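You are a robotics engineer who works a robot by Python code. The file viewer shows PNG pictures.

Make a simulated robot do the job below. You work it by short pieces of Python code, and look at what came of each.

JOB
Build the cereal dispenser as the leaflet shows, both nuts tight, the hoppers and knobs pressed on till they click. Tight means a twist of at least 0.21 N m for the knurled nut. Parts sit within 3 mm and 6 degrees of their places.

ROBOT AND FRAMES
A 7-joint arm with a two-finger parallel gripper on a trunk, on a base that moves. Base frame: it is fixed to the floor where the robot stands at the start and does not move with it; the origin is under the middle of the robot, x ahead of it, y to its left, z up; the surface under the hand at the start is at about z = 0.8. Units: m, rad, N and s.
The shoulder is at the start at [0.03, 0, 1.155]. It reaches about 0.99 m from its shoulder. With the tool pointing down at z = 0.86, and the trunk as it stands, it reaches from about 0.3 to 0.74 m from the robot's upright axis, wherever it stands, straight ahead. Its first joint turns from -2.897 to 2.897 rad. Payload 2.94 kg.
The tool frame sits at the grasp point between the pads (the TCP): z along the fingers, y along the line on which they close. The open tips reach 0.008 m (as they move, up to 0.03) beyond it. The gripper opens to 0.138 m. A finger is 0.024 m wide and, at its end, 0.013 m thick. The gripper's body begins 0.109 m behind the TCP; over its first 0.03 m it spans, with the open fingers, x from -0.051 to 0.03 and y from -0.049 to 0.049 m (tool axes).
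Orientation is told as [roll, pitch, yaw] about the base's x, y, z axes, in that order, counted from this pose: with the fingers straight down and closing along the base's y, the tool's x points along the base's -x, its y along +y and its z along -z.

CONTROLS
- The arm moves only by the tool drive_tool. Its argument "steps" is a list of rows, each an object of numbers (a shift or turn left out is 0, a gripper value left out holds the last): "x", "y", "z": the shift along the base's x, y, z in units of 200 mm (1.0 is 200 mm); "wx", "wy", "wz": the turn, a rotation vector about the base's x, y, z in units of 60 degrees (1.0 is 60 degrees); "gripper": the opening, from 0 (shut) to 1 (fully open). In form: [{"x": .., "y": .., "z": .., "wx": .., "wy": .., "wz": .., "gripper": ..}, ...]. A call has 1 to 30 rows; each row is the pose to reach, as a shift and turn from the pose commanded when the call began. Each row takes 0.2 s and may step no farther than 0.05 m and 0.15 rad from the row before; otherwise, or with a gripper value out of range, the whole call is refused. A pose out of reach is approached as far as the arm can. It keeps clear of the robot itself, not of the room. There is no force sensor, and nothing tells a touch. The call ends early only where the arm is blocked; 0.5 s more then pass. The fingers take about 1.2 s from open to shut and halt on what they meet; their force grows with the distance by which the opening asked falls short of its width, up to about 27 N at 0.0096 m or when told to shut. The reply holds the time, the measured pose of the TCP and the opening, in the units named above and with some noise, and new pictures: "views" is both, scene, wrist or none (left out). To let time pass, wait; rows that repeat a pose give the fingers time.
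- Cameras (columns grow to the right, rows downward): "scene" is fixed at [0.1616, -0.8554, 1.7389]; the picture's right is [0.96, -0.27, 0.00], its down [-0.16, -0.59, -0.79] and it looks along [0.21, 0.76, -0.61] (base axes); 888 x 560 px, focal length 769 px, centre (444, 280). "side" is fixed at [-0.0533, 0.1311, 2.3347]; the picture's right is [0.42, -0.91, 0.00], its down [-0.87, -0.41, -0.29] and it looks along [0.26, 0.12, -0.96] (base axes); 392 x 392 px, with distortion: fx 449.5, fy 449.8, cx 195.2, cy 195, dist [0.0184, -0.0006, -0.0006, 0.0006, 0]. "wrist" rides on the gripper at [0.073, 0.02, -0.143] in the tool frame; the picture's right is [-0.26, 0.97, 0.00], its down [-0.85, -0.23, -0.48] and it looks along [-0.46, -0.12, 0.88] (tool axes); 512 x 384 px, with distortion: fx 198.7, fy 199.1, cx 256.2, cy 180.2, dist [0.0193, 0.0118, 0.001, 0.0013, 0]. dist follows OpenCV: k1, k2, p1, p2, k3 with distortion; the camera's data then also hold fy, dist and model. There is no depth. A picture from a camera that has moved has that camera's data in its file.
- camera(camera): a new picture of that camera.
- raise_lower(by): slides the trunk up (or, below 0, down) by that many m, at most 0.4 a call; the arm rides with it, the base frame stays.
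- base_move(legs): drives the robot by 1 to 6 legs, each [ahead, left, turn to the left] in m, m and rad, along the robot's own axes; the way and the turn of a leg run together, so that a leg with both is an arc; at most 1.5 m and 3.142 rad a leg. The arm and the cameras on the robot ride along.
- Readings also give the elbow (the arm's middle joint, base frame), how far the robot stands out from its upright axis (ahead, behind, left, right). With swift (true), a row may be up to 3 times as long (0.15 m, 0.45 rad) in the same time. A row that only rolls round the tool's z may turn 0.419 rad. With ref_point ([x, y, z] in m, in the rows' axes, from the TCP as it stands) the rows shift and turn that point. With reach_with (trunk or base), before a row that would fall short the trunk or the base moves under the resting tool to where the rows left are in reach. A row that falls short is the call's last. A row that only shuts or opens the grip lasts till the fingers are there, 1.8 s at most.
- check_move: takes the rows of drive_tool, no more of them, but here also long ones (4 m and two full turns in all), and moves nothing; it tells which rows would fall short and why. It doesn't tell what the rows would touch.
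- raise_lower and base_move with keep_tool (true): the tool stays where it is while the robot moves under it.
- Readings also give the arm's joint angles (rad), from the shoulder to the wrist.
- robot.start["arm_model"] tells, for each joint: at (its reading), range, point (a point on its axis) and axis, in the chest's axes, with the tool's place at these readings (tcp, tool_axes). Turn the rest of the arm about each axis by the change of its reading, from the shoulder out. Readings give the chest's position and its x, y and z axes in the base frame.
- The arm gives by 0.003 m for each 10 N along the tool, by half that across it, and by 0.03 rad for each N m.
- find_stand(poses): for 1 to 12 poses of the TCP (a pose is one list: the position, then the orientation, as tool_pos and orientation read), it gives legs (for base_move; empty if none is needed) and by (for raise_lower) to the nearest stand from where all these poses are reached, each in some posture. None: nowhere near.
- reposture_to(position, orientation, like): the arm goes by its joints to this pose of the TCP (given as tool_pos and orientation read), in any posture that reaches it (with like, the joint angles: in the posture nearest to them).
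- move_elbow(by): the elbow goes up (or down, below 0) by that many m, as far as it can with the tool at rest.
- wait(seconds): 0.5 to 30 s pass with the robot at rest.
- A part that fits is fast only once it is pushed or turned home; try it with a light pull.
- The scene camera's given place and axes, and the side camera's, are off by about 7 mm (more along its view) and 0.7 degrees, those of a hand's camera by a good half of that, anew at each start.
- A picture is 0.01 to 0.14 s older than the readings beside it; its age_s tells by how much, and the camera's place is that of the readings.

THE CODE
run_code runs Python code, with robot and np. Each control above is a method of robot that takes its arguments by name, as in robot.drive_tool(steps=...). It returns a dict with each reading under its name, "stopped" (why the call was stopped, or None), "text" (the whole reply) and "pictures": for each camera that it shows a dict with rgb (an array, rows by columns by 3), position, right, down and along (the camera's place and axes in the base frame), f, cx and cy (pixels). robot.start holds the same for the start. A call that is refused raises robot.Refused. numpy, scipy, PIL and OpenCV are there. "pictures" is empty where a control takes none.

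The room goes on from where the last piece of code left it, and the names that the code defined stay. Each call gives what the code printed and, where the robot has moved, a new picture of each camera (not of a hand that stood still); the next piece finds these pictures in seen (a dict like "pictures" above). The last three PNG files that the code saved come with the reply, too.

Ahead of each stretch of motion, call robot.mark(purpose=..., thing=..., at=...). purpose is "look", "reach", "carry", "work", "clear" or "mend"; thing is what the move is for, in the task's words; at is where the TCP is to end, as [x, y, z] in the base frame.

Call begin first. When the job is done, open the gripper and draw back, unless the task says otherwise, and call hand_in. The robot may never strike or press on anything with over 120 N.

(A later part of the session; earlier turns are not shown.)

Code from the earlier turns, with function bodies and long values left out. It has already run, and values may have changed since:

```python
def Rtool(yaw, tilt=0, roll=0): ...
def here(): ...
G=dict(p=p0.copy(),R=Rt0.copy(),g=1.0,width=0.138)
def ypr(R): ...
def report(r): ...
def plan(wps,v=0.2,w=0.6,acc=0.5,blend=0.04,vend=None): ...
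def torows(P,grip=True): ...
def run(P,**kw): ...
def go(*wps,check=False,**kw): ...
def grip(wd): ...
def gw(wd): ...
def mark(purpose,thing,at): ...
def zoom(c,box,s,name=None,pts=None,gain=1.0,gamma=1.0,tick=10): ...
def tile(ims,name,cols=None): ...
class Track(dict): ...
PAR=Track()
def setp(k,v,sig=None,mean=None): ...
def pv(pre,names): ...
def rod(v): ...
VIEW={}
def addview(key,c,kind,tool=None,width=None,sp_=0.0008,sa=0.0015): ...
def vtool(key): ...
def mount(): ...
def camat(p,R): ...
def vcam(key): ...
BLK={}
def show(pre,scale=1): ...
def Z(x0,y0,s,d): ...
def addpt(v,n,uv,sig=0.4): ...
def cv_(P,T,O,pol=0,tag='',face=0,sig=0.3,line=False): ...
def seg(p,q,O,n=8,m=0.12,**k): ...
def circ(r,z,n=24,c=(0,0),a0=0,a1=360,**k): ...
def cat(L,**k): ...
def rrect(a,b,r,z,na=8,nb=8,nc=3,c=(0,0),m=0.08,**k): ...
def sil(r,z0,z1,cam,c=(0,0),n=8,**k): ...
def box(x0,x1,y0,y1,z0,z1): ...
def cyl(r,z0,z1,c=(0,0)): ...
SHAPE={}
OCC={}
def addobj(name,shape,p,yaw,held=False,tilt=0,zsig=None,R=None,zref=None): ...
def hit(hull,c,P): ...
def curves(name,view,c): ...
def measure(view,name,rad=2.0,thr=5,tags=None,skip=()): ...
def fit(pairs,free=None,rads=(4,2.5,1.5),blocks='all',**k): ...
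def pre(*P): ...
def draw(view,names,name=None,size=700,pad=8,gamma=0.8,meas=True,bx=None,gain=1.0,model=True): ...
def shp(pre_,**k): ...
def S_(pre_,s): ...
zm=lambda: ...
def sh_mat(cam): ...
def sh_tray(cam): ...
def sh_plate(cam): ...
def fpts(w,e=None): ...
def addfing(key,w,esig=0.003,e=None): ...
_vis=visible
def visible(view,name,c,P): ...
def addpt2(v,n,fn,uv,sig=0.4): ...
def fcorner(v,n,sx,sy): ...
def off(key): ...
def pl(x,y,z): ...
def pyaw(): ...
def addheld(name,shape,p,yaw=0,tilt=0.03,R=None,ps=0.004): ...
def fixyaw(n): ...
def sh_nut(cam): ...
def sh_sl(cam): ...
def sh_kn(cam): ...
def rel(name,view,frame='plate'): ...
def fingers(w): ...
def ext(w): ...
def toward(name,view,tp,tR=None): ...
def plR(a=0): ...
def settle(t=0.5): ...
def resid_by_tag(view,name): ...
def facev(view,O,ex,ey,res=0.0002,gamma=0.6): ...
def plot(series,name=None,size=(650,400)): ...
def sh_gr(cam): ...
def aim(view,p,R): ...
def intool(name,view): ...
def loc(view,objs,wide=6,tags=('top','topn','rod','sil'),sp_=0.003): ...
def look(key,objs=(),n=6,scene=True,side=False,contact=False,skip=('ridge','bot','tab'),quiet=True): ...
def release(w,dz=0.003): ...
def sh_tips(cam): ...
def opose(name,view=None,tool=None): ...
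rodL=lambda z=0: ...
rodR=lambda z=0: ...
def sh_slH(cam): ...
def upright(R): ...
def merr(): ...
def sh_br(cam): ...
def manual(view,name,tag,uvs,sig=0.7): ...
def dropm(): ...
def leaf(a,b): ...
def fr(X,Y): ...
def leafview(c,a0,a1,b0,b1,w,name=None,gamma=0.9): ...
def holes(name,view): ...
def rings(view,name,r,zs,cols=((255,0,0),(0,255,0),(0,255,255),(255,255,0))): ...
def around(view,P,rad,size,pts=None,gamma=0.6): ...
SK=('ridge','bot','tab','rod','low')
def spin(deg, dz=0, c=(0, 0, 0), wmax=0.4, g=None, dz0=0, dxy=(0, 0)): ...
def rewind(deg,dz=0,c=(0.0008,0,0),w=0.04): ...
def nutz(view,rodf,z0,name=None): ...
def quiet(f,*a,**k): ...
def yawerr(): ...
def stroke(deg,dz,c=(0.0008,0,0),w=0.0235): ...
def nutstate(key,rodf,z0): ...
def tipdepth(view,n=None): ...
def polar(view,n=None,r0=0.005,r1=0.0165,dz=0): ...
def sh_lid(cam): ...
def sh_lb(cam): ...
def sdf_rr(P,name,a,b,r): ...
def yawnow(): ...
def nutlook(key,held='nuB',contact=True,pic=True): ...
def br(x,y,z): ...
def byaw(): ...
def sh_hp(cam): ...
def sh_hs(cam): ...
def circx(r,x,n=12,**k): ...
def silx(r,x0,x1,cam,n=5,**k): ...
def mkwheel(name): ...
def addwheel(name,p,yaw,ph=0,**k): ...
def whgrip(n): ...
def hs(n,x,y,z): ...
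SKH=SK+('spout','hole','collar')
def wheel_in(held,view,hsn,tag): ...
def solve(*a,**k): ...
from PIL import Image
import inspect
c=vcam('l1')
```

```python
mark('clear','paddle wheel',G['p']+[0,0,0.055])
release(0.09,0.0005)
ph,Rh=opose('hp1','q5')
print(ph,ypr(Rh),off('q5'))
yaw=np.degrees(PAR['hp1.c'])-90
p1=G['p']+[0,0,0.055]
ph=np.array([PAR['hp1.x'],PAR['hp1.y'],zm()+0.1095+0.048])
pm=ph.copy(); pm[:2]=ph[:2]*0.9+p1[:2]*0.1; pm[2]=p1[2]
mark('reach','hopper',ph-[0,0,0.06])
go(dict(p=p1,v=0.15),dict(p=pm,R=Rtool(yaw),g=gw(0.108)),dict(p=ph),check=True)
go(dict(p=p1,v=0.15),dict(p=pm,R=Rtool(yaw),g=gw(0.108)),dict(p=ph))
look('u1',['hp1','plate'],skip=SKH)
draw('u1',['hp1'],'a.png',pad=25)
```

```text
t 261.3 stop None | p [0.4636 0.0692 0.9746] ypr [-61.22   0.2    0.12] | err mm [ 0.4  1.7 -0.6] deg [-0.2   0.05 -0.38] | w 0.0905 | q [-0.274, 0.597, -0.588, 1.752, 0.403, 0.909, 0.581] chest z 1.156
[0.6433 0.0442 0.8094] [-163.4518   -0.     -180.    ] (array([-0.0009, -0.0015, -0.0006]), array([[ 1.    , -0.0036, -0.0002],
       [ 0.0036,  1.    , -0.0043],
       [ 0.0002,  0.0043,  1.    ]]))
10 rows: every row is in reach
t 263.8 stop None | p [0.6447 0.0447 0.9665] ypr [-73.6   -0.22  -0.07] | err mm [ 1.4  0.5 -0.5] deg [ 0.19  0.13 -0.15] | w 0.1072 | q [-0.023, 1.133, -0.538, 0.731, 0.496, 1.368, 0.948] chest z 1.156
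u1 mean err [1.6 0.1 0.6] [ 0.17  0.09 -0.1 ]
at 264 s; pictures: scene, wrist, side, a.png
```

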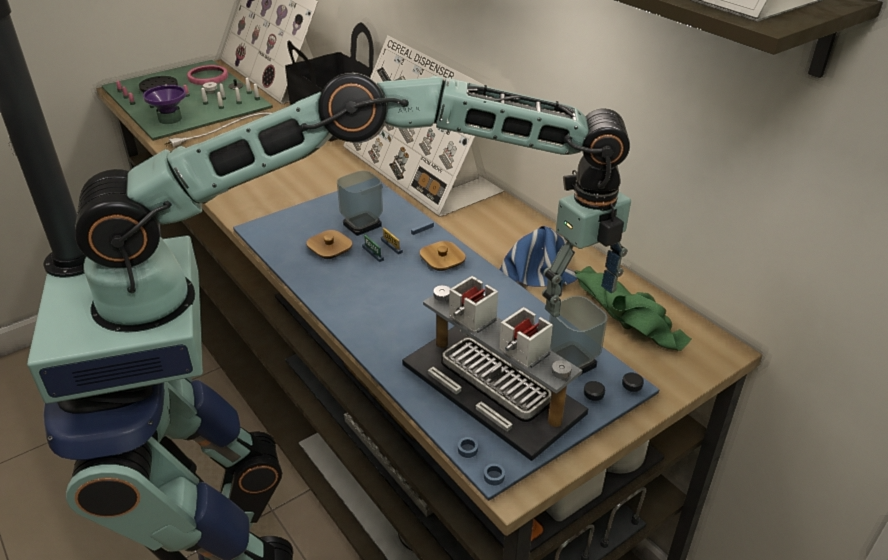

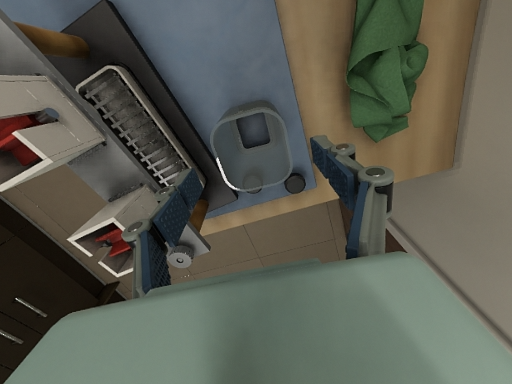

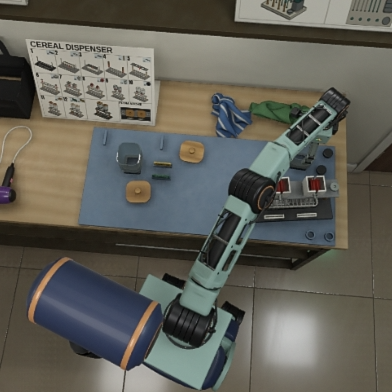

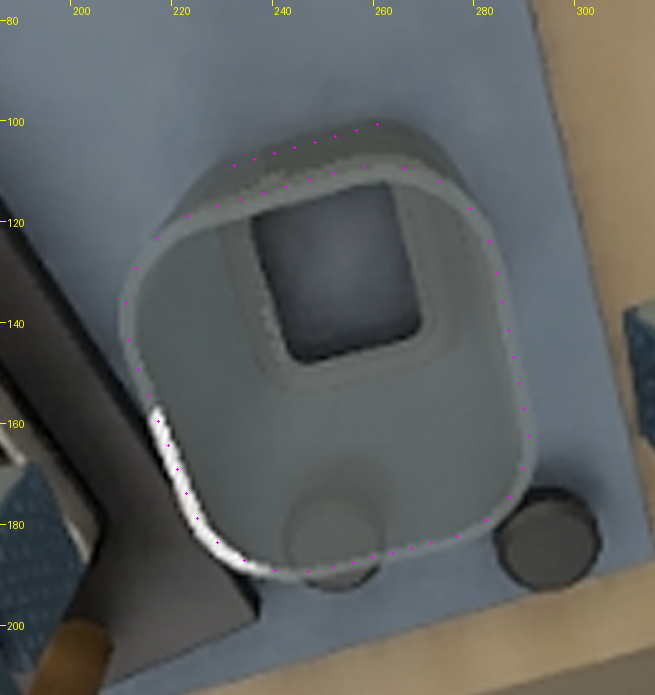

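```python
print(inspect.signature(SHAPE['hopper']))
import dis
try:
    loc('u1',['plate','hsL','hsR','trayP'])
except Exception as e: print('ERR',e)
print(off('u1'))
fit([('u1','hp1')],free=pre('hp1'),tags=('rim',),thr=2.5)
show('hp1')
draw('u1',['hp1'],'a.png',pad=25)
draw('u1',['plate','hsL','hsR','brP'],'b.png',pad=5,size=1000)
```

```text
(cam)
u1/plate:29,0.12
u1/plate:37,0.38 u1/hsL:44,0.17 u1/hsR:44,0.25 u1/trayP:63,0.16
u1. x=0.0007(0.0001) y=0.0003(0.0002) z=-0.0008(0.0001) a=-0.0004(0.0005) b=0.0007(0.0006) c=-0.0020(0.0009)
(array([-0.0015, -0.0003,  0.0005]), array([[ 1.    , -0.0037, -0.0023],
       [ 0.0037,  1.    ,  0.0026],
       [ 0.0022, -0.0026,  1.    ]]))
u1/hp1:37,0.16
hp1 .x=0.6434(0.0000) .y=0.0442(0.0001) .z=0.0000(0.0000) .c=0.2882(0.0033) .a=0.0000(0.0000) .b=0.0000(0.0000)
at 264 s; pictures: a.png, b.png
```

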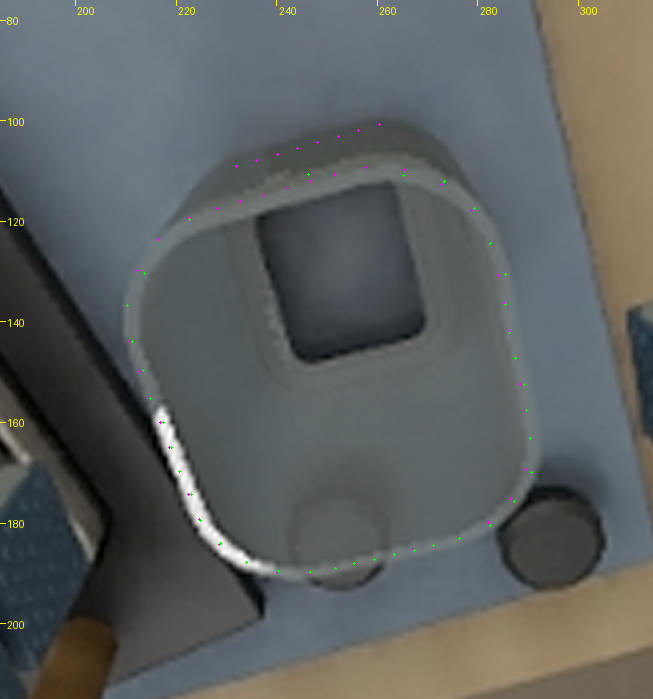

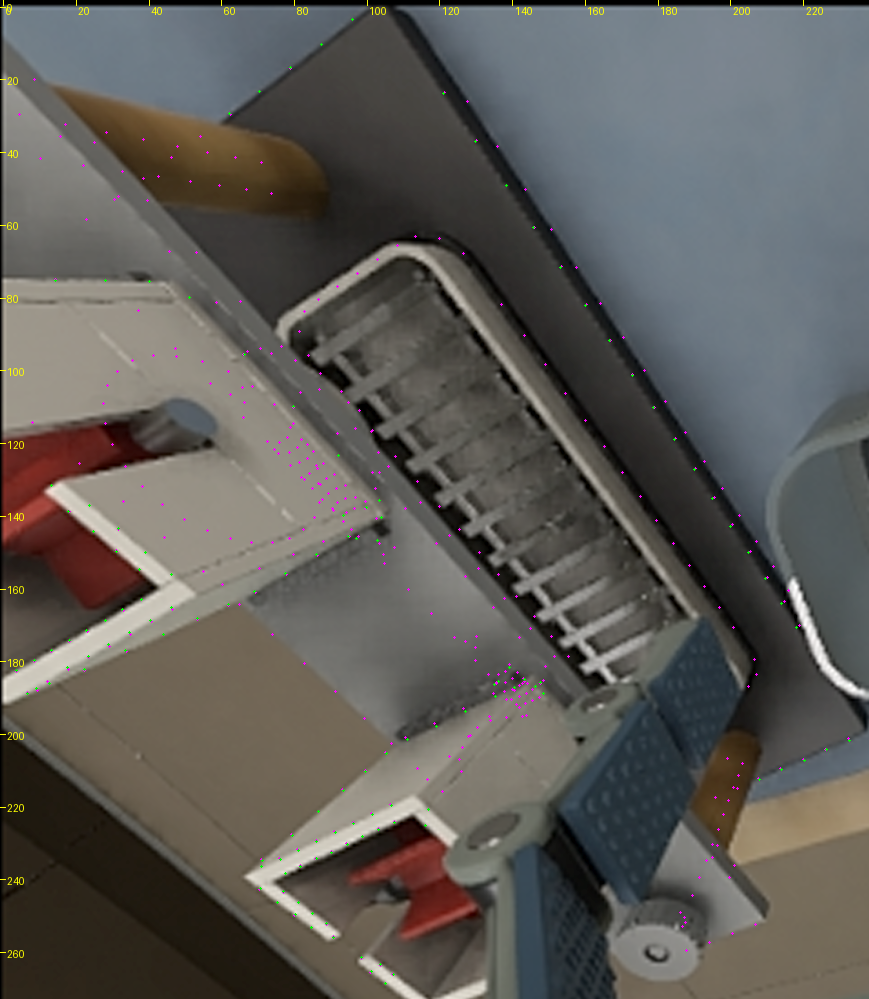

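```python
yaw=np.degrees(PAR['hp1.c'])-90
pt=np.array([PAR['hp1.x'],PAR['hp1.y'],zm()+0.1095-0.006])
a=aim('u1',pt,Rtool(yaw)); print(a)
go(dict(**a,g=gw(0.102)),v=0.12)
look('u2',['hp1','plate'],skip=SKH)
loc('u2',['plate','hsL','trayP'])
print(intool('hp1','u2'))
draw('u2',['hp1'],'a.png',pad=35)
```

```text
{'p': array([0.6419, 0.0439, 0.9134]), 'R': array([[-0.2878,  0.9577,  0.0023],
       [ 0.9577,  0.2878, -0.0026],
       [-0.0031,  0.0014, -1.    ]])}
t 265.0 stop None | p [0.6426 0.0444 0.9139] ypr [-73.56  -0.32   0.03] | err mm [0.7 0.5 0.5] deg [ 0.46  0.19 -0.29] | w 0.1022 | q [-0.028, 1.178, -0.517, 0.798, 0.504, 1.26, 0.929] chest z 1.156
u2 mean err [ 0.3 -0.4  1.2] [ 0.38  0.18 -0.28]
u2/plate:33,0.64
u2/plate:45,0.39 u2/hsL:8,0.13 u2/trayP:75,0.07
u2. x=0.0010(0.0002) y=0.0000(0.0002) z=-0.0005(0.0003) a=-0.0004(0.0009) b=0.0009(0.0010) c=-0.0006(0.0010)
(array([-0.    ,  0.0005,  0.1041]), array([90.0985, -0.0373, -0.2253]))
at 265 s; pictures: scene, wrist, side, a.png
```

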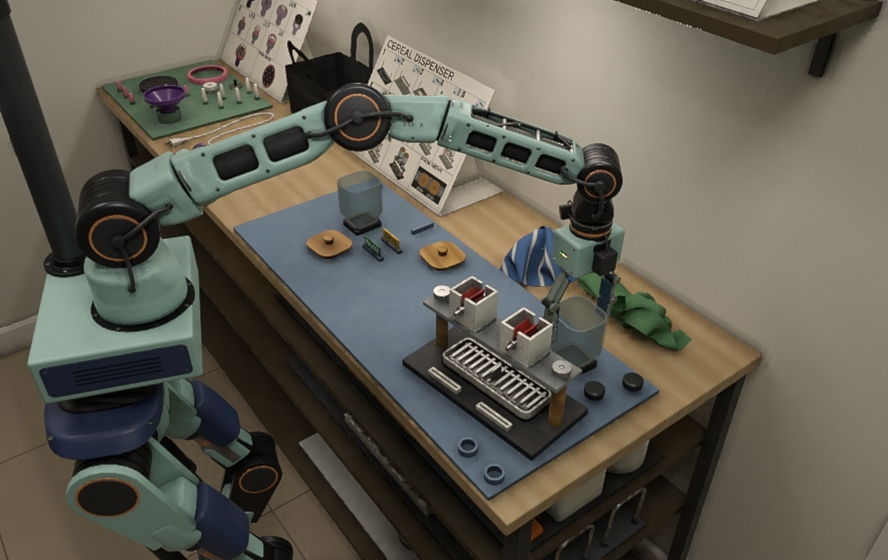

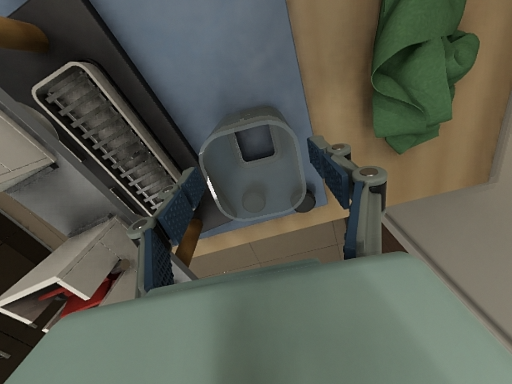

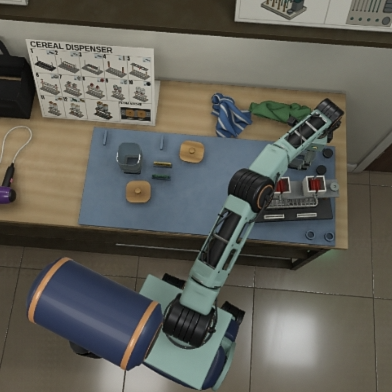

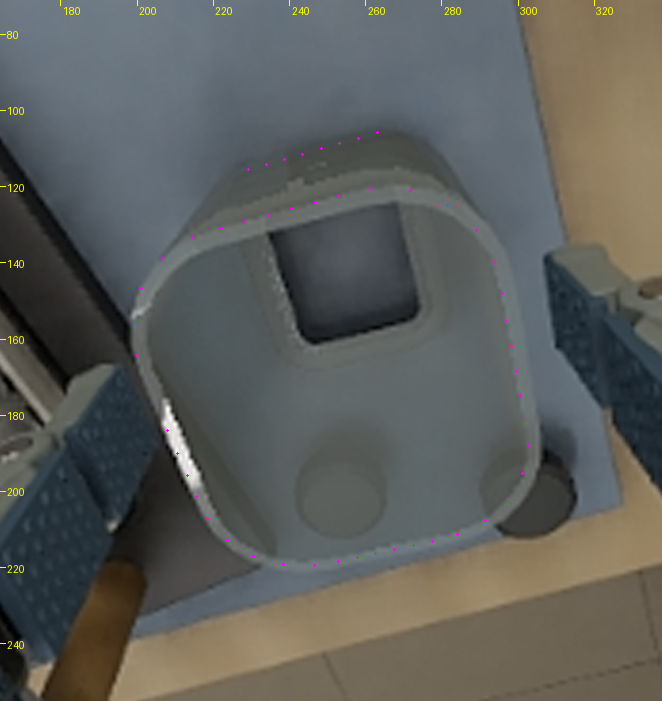

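```python
grip(0.060)
print(G['width'])
zb=G['p'][2]-zm()   # TCP above hopper bottom
print(zb)
ph,Rh=opose('hsR'); print(ph,ypr(Rh),rel('hsR','u1'))
top=pl(0.0071,-0.0558,0.1604)
p0=G['p'].copy()
p1=p0+[0,0,0.05]
p2=pl(0.118,-0.053,0.1604+0.020)+[0,0,zb]
p3=pl(0.03,-0.0555,0.1604+0.020)+[0,0,zb]
p4=top+[0,0,zb+0.012]
R=Rtool(pyaw()-90)
print(p0,p1,p2,p3,p4)
go(dict(p=p1),dict(p=p2,R=R),dict(p=p3),dict(p=p4),check=True)
```

```text
t 265.8 stop None | p [0.6415 0.0447 0.9132] ypr [-73.61   0.11  -0.16] | err mm [-0.4  0.9 -0.2] deg [-0.01  0.25 -0.33] | w 0.078 | q [-0.033, 1.176, -0.52, 0.799, 0.501, 1.258, 0.932] chest z 1.156
0.078
0.1039790365627501
[ 0.5212 -0.0262  0.9036] [-151.761   -0.    -180.   ] (array([ 0.0071, -0.0558,  0.0814]), array([-0.1377,  0.    ,  0.    ]))
[0.6419 0.0439 0.9134] [0.6419 0.0439 0.9634] [0.6175 0.0289 1.1065] [ 0.5412 -0.0151  1.1065] [ 0.5212 -0.0262  1.0985]
10 rows: every row is in reach
at 266 s; pictures: scene, wrist, side
```

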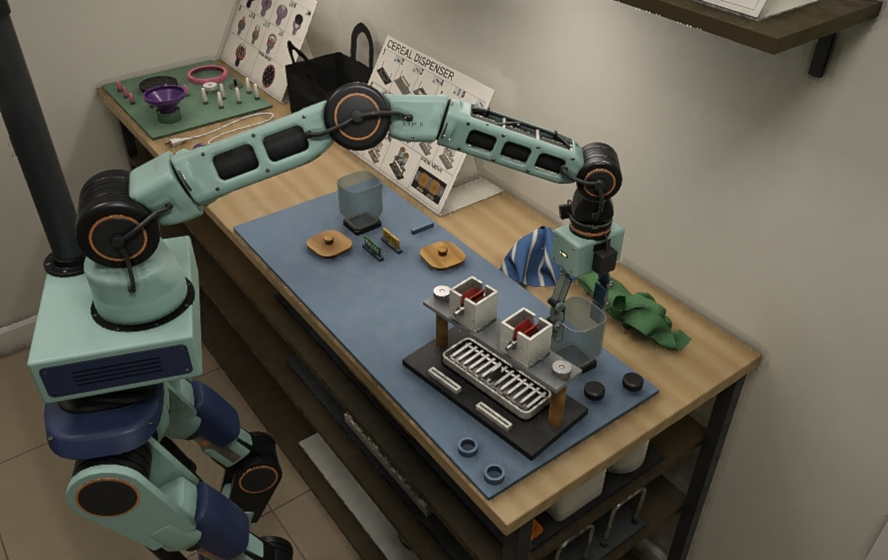

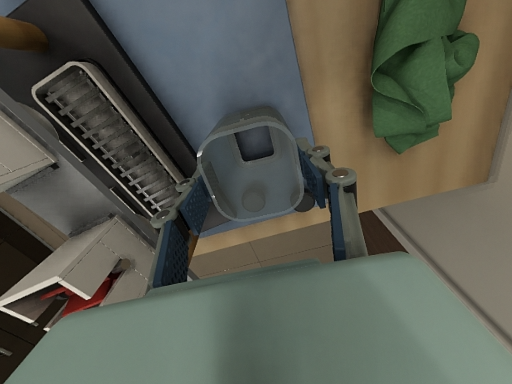

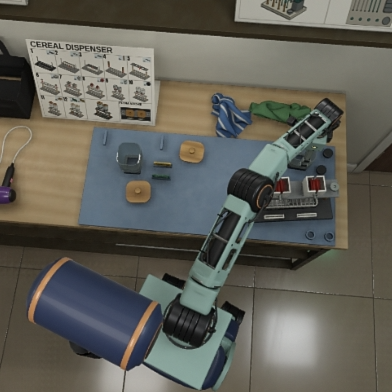

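```python
look('u3',['hp1','plate'],skip=SKH)
loc('u3',['plate','hsL','trayP'])
print(intool('hp1','u3'))
mark('carry','hopper',top+[0,0,zb-0.01])
go(dict(p=p1,v=0.12),dict(p=p2,R=R),dict(p=p3,v=0.15),dict(p=p4,v=0.1))
look('u4',['plate','hsR'],skip=SKH,side=True)
c=vcam('u4'); zoom(c,(170,60,340,240),5,'a.png',gamma=0.7)
zoom(vcam('u4S'),(470,200,600,380),6,'b.png',gamma=0.7)
```

```text
u3 mean err [0.3 0.2 1.6] [ 0.01  0.17 -0.25]
u3/plate:30,0.62
u3/plate:57,0.80 u3/hsL:4,0.89 u3/trayP:62,0.18
u3. x=-0.0030(0.0003) y=-0.0000(0.0002) z=-0.0052(0.0006) a=0.0038(0.0012) b=-0.0035(0.0014) c=-0.0010(0.0011)
(array([-0.001 ,  0.0039,  0.0996]), array([90.0925,  0.1752, -0.0286]))
t 268.6 stop None | p [ 0.5231 -0.0265  1.0986] ypr [-61.97   0.07  -0.04] | err mm [ 1.9 -0.3  0.1] deg [-0.08  0.01 -0.34] | w 0.078 | q [-0.045, 0.675, -0.618, 1.23, 0.38, 1.347, 0.532] chest z 1.1541
u4 mean err [ 2.1 -0.6  0.9] [-0.03 -0.05 -0.3 ]
at 269 s; pictures: scene, wrist, side, a.png, b.png
```

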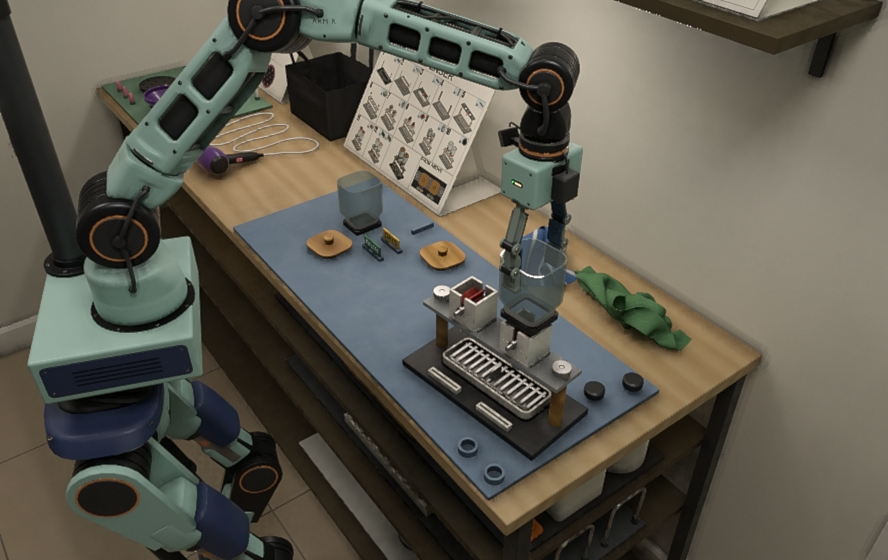

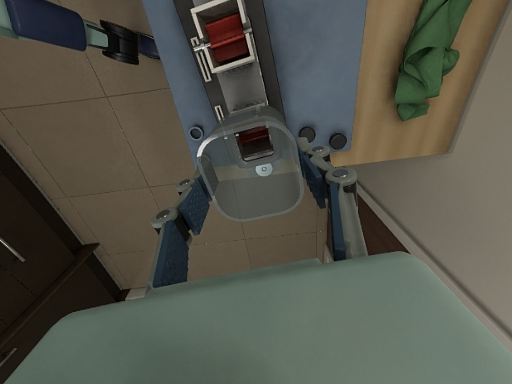

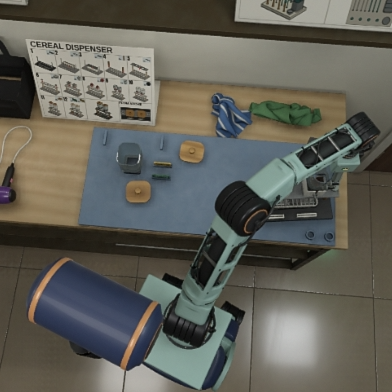

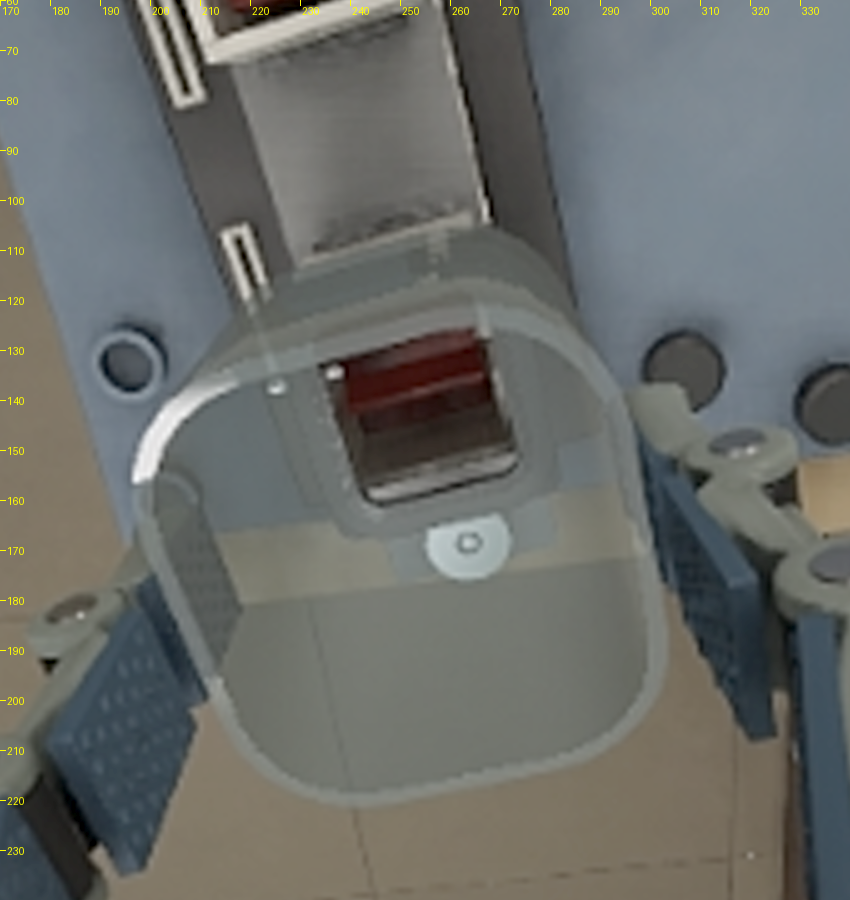

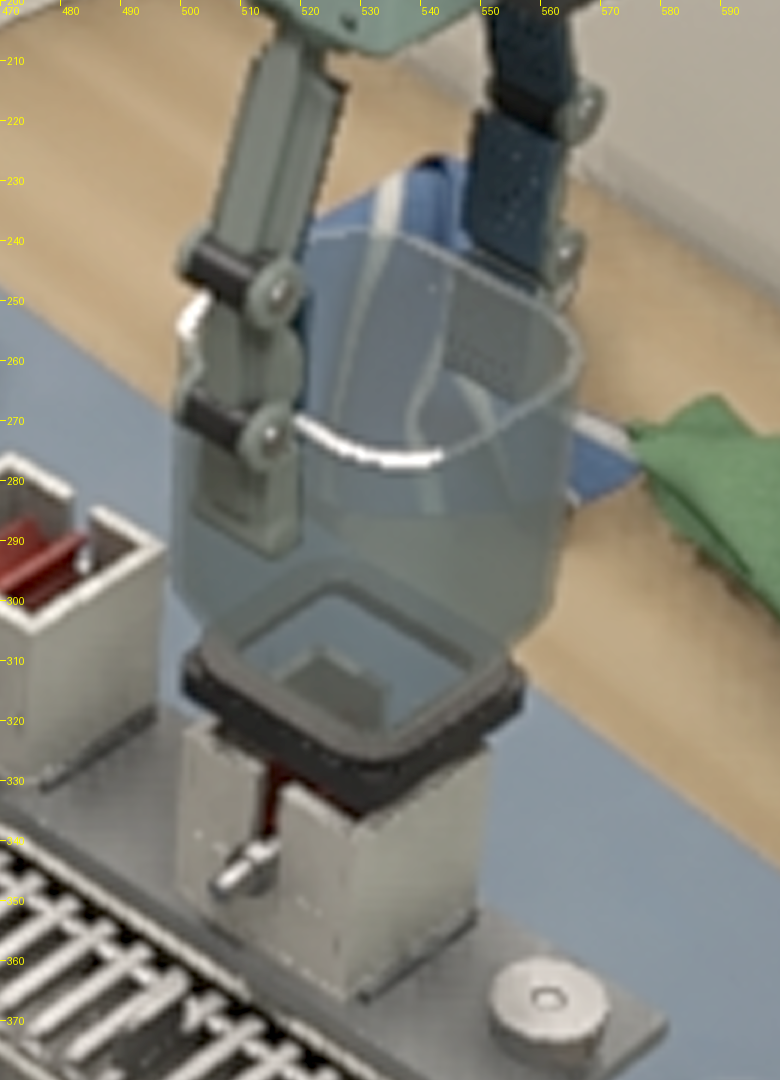

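```python
zoom(vcam('u4S'),(490,290,570,350),13,'a.png',gamma=0.5)
zoom(vcam('u4S'),(330,165,395,240),13,'b.png',gamma=0.5)
zoom(vcam('u4'),(215,100,295,180),12,'c.png',gamma=0.6)
```

```text
at 269 s; pictures: a.png, b.png, c.png
```

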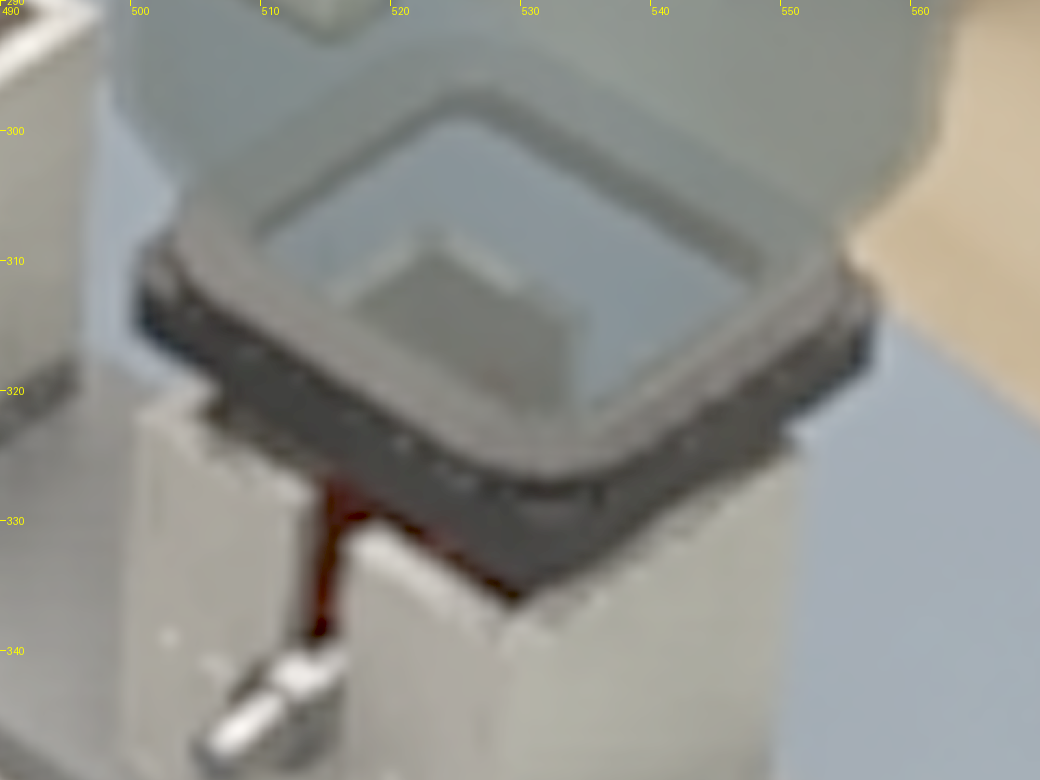

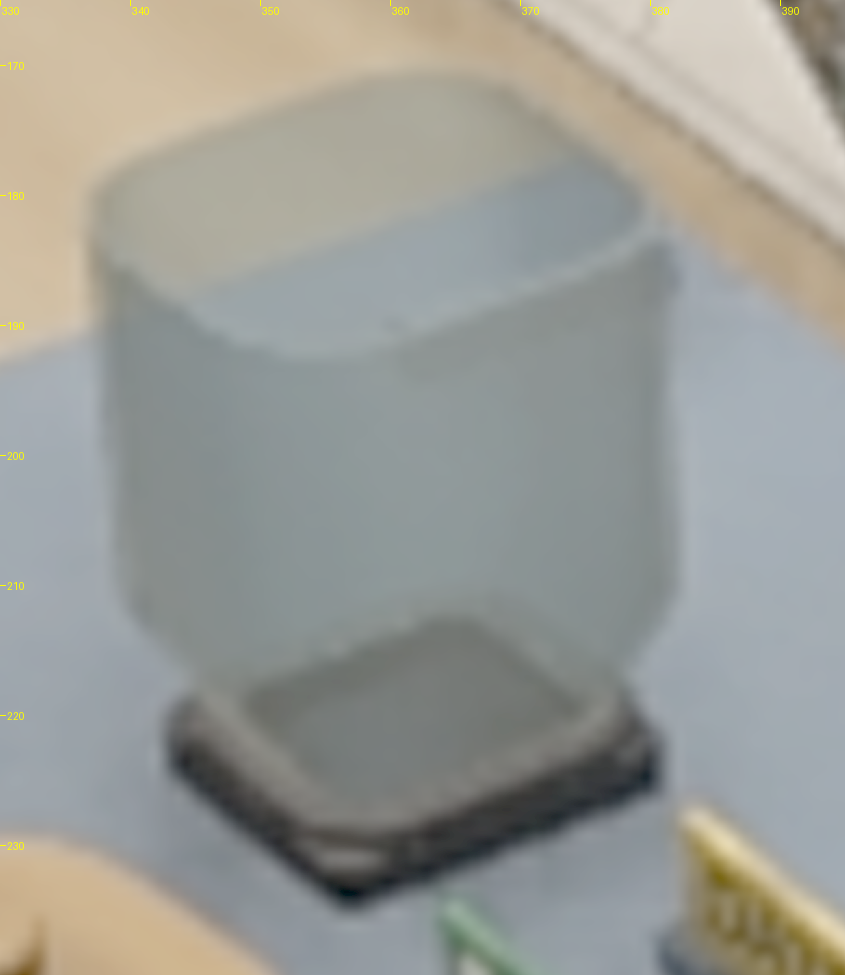

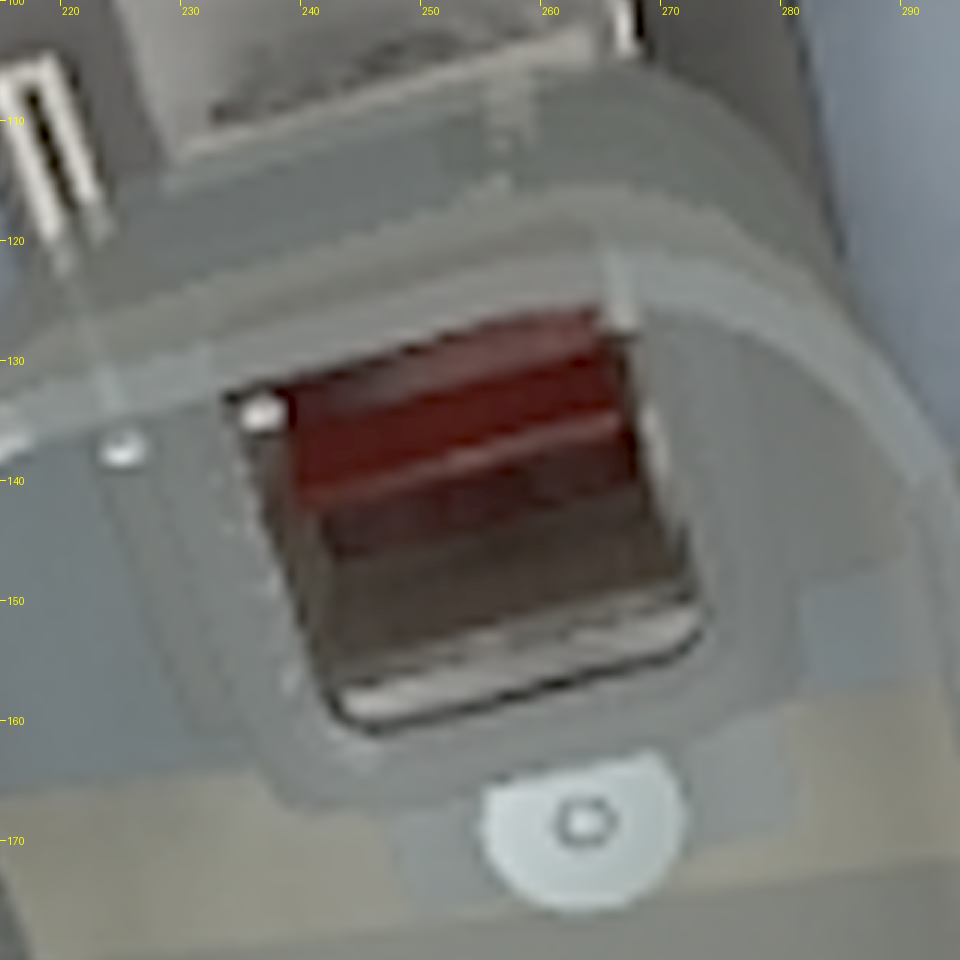

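```python
import linecache
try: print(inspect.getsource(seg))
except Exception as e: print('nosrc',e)
cv=SHAPE['hopper'](np.array([0.1,0.0,0.3]))
print(type(cv),len(cv))
for c in cv:
    print({k:(v.shape if hasattr(v,'shape') else v) for k,v in c.items()} if isinstance(c,dict) else c)
for k,v in cv[1].items(): print(k,v)
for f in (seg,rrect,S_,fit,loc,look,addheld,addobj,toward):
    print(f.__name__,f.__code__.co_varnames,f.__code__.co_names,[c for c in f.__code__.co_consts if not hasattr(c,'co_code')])
print(OCC.keys())
print(VIEW['u4']['objs'],VIEW['u4S']['objs'],VIEW['u4']['skip'])
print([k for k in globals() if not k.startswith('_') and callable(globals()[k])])
```

```text
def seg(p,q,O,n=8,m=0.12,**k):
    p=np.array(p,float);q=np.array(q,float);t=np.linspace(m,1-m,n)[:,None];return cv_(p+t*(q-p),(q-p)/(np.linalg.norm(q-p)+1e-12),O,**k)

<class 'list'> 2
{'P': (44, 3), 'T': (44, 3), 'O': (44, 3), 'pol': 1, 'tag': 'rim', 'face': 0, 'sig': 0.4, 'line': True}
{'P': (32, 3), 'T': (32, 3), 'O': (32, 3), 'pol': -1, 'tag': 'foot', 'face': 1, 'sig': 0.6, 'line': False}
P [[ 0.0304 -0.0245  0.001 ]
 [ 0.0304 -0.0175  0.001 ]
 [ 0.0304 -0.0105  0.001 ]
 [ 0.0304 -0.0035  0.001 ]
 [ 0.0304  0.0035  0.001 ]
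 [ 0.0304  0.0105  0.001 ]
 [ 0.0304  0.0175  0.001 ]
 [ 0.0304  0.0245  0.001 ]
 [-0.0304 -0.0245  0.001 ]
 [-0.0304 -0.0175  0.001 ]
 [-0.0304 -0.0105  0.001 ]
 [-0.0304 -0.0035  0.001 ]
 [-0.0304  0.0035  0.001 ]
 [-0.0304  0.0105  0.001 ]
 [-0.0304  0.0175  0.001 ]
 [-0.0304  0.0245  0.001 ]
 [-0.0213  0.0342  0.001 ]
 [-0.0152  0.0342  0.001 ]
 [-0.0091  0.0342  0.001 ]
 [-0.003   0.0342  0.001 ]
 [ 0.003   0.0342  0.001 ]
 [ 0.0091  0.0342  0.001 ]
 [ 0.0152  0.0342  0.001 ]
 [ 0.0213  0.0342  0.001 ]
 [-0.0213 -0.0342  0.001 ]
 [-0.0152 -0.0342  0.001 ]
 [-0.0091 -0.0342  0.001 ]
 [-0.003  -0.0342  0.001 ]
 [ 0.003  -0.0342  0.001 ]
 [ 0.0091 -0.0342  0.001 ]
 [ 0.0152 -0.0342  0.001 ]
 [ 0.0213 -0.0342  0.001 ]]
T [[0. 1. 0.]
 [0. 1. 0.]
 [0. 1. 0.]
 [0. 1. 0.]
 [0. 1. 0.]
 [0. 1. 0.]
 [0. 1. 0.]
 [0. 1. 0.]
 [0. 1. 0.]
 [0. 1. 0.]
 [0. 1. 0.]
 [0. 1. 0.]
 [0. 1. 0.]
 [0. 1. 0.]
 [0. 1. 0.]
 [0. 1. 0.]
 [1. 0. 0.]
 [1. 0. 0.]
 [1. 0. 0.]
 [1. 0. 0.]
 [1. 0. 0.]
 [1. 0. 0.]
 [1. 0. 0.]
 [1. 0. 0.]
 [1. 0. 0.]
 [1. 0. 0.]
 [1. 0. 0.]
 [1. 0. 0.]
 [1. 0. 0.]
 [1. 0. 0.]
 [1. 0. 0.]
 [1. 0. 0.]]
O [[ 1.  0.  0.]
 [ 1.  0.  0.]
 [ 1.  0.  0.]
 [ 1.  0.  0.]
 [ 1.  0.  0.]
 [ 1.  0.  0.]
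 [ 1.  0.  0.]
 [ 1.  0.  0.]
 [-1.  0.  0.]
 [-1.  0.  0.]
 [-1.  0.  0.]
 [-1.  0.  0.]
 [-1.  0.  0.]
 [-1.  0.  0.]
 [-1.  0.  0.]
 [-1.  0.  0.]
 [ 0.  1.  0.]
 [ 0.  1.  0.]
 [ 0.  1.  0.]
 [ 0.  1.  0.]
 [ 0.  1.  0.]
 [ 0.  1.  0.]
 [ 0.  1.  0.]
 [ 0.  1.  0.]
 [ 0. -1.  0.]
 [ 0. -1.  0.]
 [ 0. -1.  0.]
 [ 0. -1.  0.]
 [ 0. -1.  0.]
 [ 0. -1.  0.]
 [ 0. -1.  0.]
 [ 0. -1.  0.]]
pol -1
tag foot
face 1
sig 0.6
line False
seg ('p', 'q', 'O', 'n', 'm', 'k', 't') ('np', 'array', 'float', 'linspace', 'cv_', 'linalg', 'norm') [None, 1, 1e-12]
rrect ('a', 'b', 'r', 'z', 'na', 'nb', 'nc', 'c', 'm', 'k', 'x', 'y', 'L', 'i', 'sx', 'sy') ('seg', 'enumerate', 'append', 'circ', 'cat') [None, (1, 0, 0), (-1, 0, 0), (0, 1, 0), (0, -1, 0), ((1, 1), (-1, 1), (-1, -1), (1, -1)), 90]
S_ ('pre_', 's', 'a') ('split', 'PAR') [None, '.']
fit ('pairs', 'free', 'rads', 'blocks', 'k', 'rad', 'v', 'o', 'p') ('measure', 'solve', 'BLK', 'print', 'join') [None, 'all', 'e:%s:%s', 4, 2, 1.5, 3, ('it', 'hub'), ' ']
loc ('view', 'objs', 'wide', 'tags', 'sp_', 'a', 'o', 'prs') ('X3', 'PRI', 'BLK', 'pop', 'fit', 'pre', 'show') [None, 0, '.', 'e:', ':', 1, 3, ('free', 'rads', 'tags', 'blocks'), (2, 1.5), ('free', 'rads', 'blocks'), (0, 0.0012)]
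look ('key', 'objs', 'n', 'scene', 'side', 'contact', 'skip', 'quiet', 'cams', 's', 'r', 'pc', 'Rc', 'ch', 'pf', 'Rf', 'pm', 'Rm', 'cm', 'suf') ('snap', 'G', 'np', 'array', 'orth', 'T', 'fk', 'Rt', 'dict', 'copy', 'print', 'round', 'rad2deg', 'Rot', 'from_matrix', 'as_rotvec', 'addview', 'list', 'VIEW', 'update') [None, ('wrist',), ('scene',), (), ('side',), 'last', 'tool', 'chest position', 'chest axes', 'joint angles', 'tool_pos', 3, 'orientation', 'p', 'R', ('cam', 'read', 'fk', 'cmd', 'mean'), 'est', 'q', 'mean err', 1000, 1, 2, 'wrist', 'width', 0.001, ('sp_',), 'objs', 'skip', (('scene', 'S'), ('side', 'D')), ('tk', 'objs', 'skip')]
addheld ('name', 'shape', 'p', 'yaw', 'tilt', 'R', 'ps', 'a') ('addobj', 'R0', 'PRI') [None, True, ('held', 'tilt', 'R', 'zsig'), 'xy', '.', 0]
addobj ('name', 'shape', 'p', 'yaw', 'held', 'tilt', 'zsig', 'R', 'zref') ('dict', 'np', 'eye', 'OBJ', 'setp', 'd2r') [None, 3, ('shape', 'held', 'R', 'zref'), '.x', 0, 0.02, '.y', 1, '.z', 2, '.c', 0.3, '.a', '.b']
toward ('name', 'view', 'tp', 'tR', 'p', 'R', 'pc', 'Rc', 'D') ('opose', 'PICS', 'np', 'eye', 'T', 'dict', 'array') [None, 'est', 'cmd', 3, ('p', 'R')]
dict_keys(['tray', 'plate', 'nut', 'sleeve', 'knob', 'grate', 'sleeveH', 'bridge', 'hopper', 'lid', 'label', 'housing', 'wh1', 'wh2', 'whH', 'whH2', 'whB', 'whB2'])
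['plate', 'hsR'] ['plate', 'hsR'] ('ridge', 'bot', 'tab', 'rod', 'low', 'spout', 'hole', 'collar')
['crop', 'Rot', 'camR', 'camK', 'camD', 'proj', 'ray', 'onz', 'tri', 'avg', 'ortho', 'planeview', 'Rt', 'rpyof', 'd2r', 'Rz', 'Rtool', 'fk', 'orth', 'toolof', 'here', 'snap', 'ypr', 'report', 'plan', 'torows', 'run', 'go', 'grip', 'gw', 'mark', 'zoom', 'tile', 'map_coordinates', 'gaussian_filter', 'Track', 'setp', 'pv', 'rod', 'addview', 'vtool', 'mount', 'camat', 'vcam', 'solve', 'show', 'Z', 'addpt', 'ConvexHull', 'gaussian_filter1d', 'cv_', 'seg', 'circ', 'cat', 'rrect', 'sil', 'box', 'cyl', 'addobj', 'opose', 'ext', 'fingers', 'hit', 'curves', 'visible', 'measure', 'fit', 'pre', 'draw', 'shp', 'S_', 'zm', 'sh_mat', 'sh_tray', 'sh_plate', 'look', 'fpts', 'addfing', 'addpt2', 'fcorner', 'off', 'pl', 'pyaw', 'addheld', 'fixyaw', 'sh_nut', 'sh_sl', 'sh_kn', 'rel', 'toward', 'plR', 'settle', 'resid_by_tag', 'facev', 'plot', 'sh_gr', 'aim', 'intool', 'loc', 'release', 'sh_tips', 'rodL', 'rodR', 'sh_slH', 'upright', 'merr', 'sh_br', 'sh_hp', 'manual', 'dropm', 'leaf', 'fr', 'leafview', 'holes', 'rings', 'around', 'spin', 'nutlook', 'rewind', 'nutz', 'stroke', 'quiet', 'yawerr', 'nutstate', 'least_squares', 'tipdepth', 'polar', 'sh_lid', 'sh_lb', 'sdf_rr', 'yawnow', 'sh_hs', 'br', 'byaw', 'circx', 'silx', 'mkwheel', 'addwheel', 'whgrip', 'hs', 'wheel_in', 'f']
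at 269 s; pictures: none, as the robot has not moved
```

```python
shp('H2',a=(0.0385,0.001),b=(0.0420,0.001),r=(0.0238,0.002),h=(0.1095,0.002),ca=(0.0304,0.002),cb=(0.0337,0.002),ch=(0.010,0.003),ta=(0.021,0.003),tb=(0.024,0.003),tz=(0.010,0.004),tz2=(0.008,0.004))
def sh_hp2(cam):
    a,b,r,h,ca,cb,ch,ta,tb,tz,tz2=S_('H2','a b r h ca cb ch ta tb tz tz2')
    L=[rrect(a,b,r,h,6,6,5,pol=1,line=True,tag='rim',sig=0.4),rrect(ca,cb,0.001,0.0,8,8,0,face=1,pol=-1,tag='foot',sig=0.5)]
    fx=[cam[0]>ca,cam[0]<-ca];fy=[cam[1]>cb,cam[1]<-cb]
    for i,s in enumerate((1,-1)):
        for j,u in enumerate((1,-1)):
            L.append(seg((s*ca,u*cb,0),(s*ca,u*cb,ch),(0,u,0) if fx[i] else (s,0,0),2,0.3,pol=-1,tag='cvert' if fx[i]!=fy[j] else 'bot',sig=0.5))
    L.append(rrect(ta,tb,0.005,tz,6,6,0,pol=-1,tag='throat',sig=0.4))
    return L
SHAPE['hopper2']=sh_hp2;OCC['hopper2']=OCC['hopper']
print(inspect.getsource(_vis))
print(OCC['hopper'])
loc('u4',['plate','hsL','brP','kn1','kn2'],wide=4,tags=('top','topn'))
addheld('hpH','hopper2',[0,0,0.1041],yaw=90.1,tilt=0.02)
fit([('u4','hpH')],free=pre('hpH'),tags=('rim',),thr=2.5,rads=(3,2,1.5)); show('hpH')
draw('u4',['hpH','hsR'],'a.png',pad=15,size=900)
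draw('u4S',['hpH','hsR'],'b.png',pad=10,size=900)
draw('u4',['plate','hsL','brP','kn1','kn2'],'c.png',size=900)
```

```text
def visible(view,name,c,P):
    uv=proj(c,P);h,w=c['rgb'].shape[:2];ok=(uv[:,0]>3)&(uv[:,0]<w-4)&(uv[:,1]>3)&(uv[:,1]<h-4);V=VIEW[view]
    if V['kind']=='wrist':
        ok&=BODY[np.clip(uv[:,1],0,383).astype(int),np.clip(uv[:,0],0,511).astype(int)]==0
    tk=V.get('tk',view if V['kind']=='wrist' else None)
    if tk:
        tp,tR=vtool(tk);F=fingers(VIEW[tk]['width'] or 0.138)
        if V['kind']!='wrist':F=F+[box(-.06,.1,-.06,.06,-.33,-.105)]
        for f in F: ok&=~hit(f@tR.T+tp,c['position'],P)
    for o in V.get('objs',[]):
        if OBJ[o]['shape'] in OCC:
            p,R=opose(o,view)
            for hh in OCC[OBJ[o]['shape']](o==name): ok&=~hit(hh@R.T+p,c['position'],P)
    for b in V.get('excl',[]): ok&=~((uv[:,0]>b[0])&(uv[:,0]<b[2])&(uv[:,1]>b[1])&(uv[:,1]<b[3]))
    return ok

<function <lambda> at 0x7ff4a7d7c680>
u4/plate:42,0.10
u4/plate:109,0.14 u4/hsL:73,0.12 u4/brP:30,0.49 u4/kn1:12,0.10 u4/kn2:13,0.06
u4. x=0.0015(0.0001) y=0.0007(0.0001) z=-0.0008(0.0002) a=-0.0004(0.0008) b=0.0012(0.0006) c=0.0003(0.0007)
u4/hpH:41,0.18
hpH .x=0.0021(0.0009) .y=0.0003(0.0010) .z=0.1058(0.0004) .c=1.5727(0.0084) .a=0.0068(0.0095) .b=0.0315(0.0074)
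at 269 s; pictures: a.png, b.png, c.png
```

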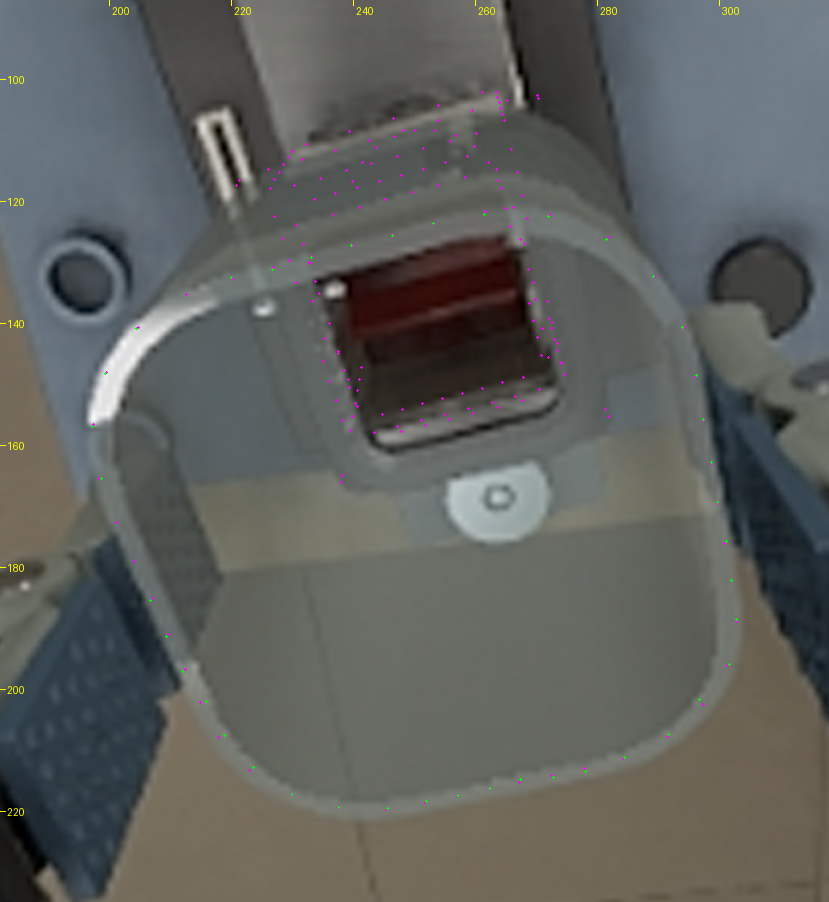

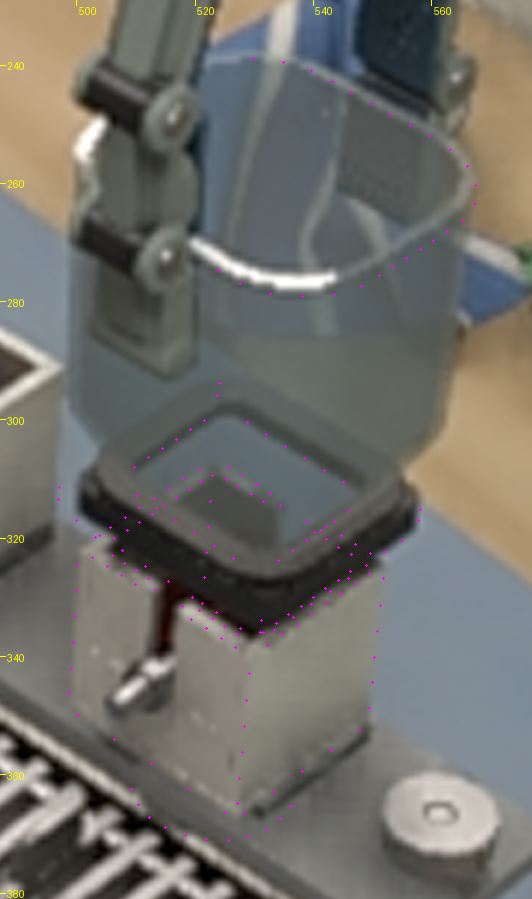

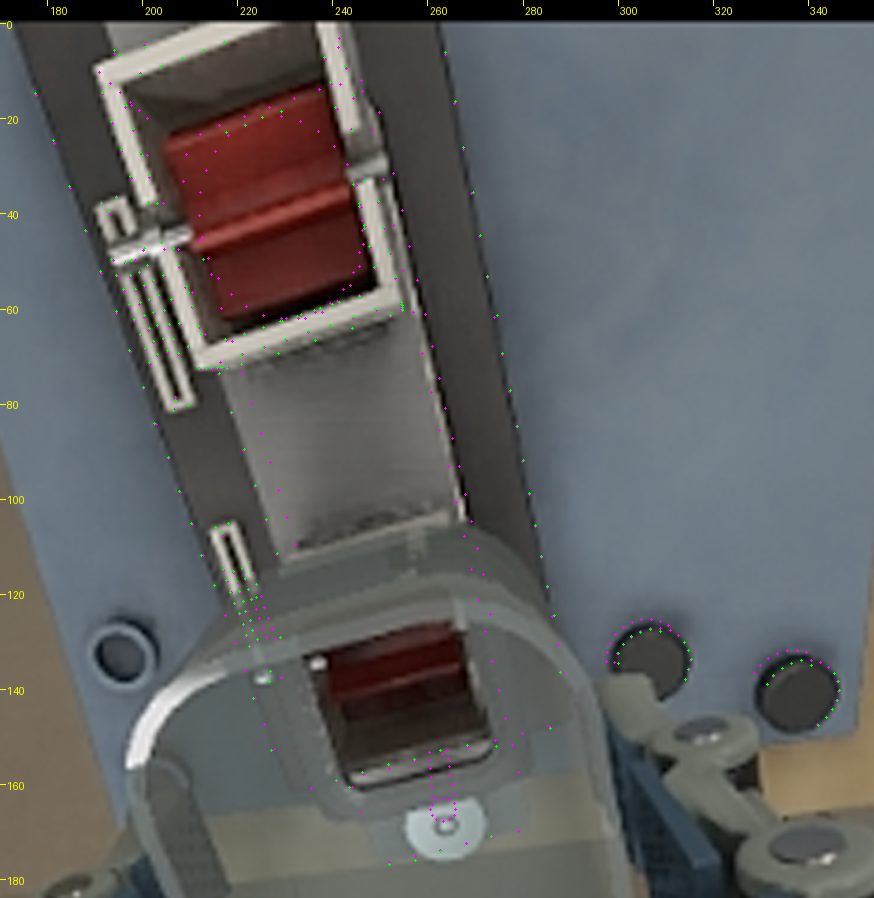

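```python
addobj('hq1','hopper2',[PAR['hp1.x'],PAR['hp1.y'],0],np.degrees(PAR['hp1.c']),zsig=0,zref=zm)
for k in list(BLK):
    if k.endswith(':hp1') or ':u3' in k: BLK.pop(k)
setp('H2.tz',0.012,0.004);setp('H2.ta',0.0215,0.003);setp('H2.tb',0.026,0.003)
fit([('u1','hq1'),('u2','hq1')],free=pre('hq1','H2.a','H2.b','H2.r','H2.h'),tags=('rim',),thr=2.5,rads=(2,1.5))
fit([('u1','hq1'),('u2','hq1')],free=pre('hq1','H2.'),tags=('rim','throat'),thr=2.5,rads=(3,2,1.5))
show('hq1');show('H2.')
print(intool('hq1','u2'))
tile([draw('u1',['hq1'],pad=5,size=600),draw('u2',['hq1'],pad=5,size=600)],'a.png')
```

```text
u1/hq1:38,0.53 u2/hq1:40,0.32
u1/hq1:36,0.46 u2/hq1:43,0.20
hq1 .x=0.6444(0.0001) .y=0.0443(0.0002) .z=0.0000(0.0000) .c=0.2865(0.0068) .a=0.0000(0.0000) .b=0.0000(0.0000)
H2. a=0.0384(0.0001) b=0.0414(0.0001) r=0.0238(0.0004) h=0.1092(0.0003) ca=0.0304(0.0020) cb=0.0337(0.0020) ch=0.0100(0.0030) ta=0.0215(0.0030) tb=0.0260(0.0030) tz=0.0120(0.0040) tz2=0.0080(0.0040)
(array([-0.0003,  0.0015,  0.1041]), array([89.9971, -0.0377, -0.2252]))
at 269 s; pictures: a.png
```

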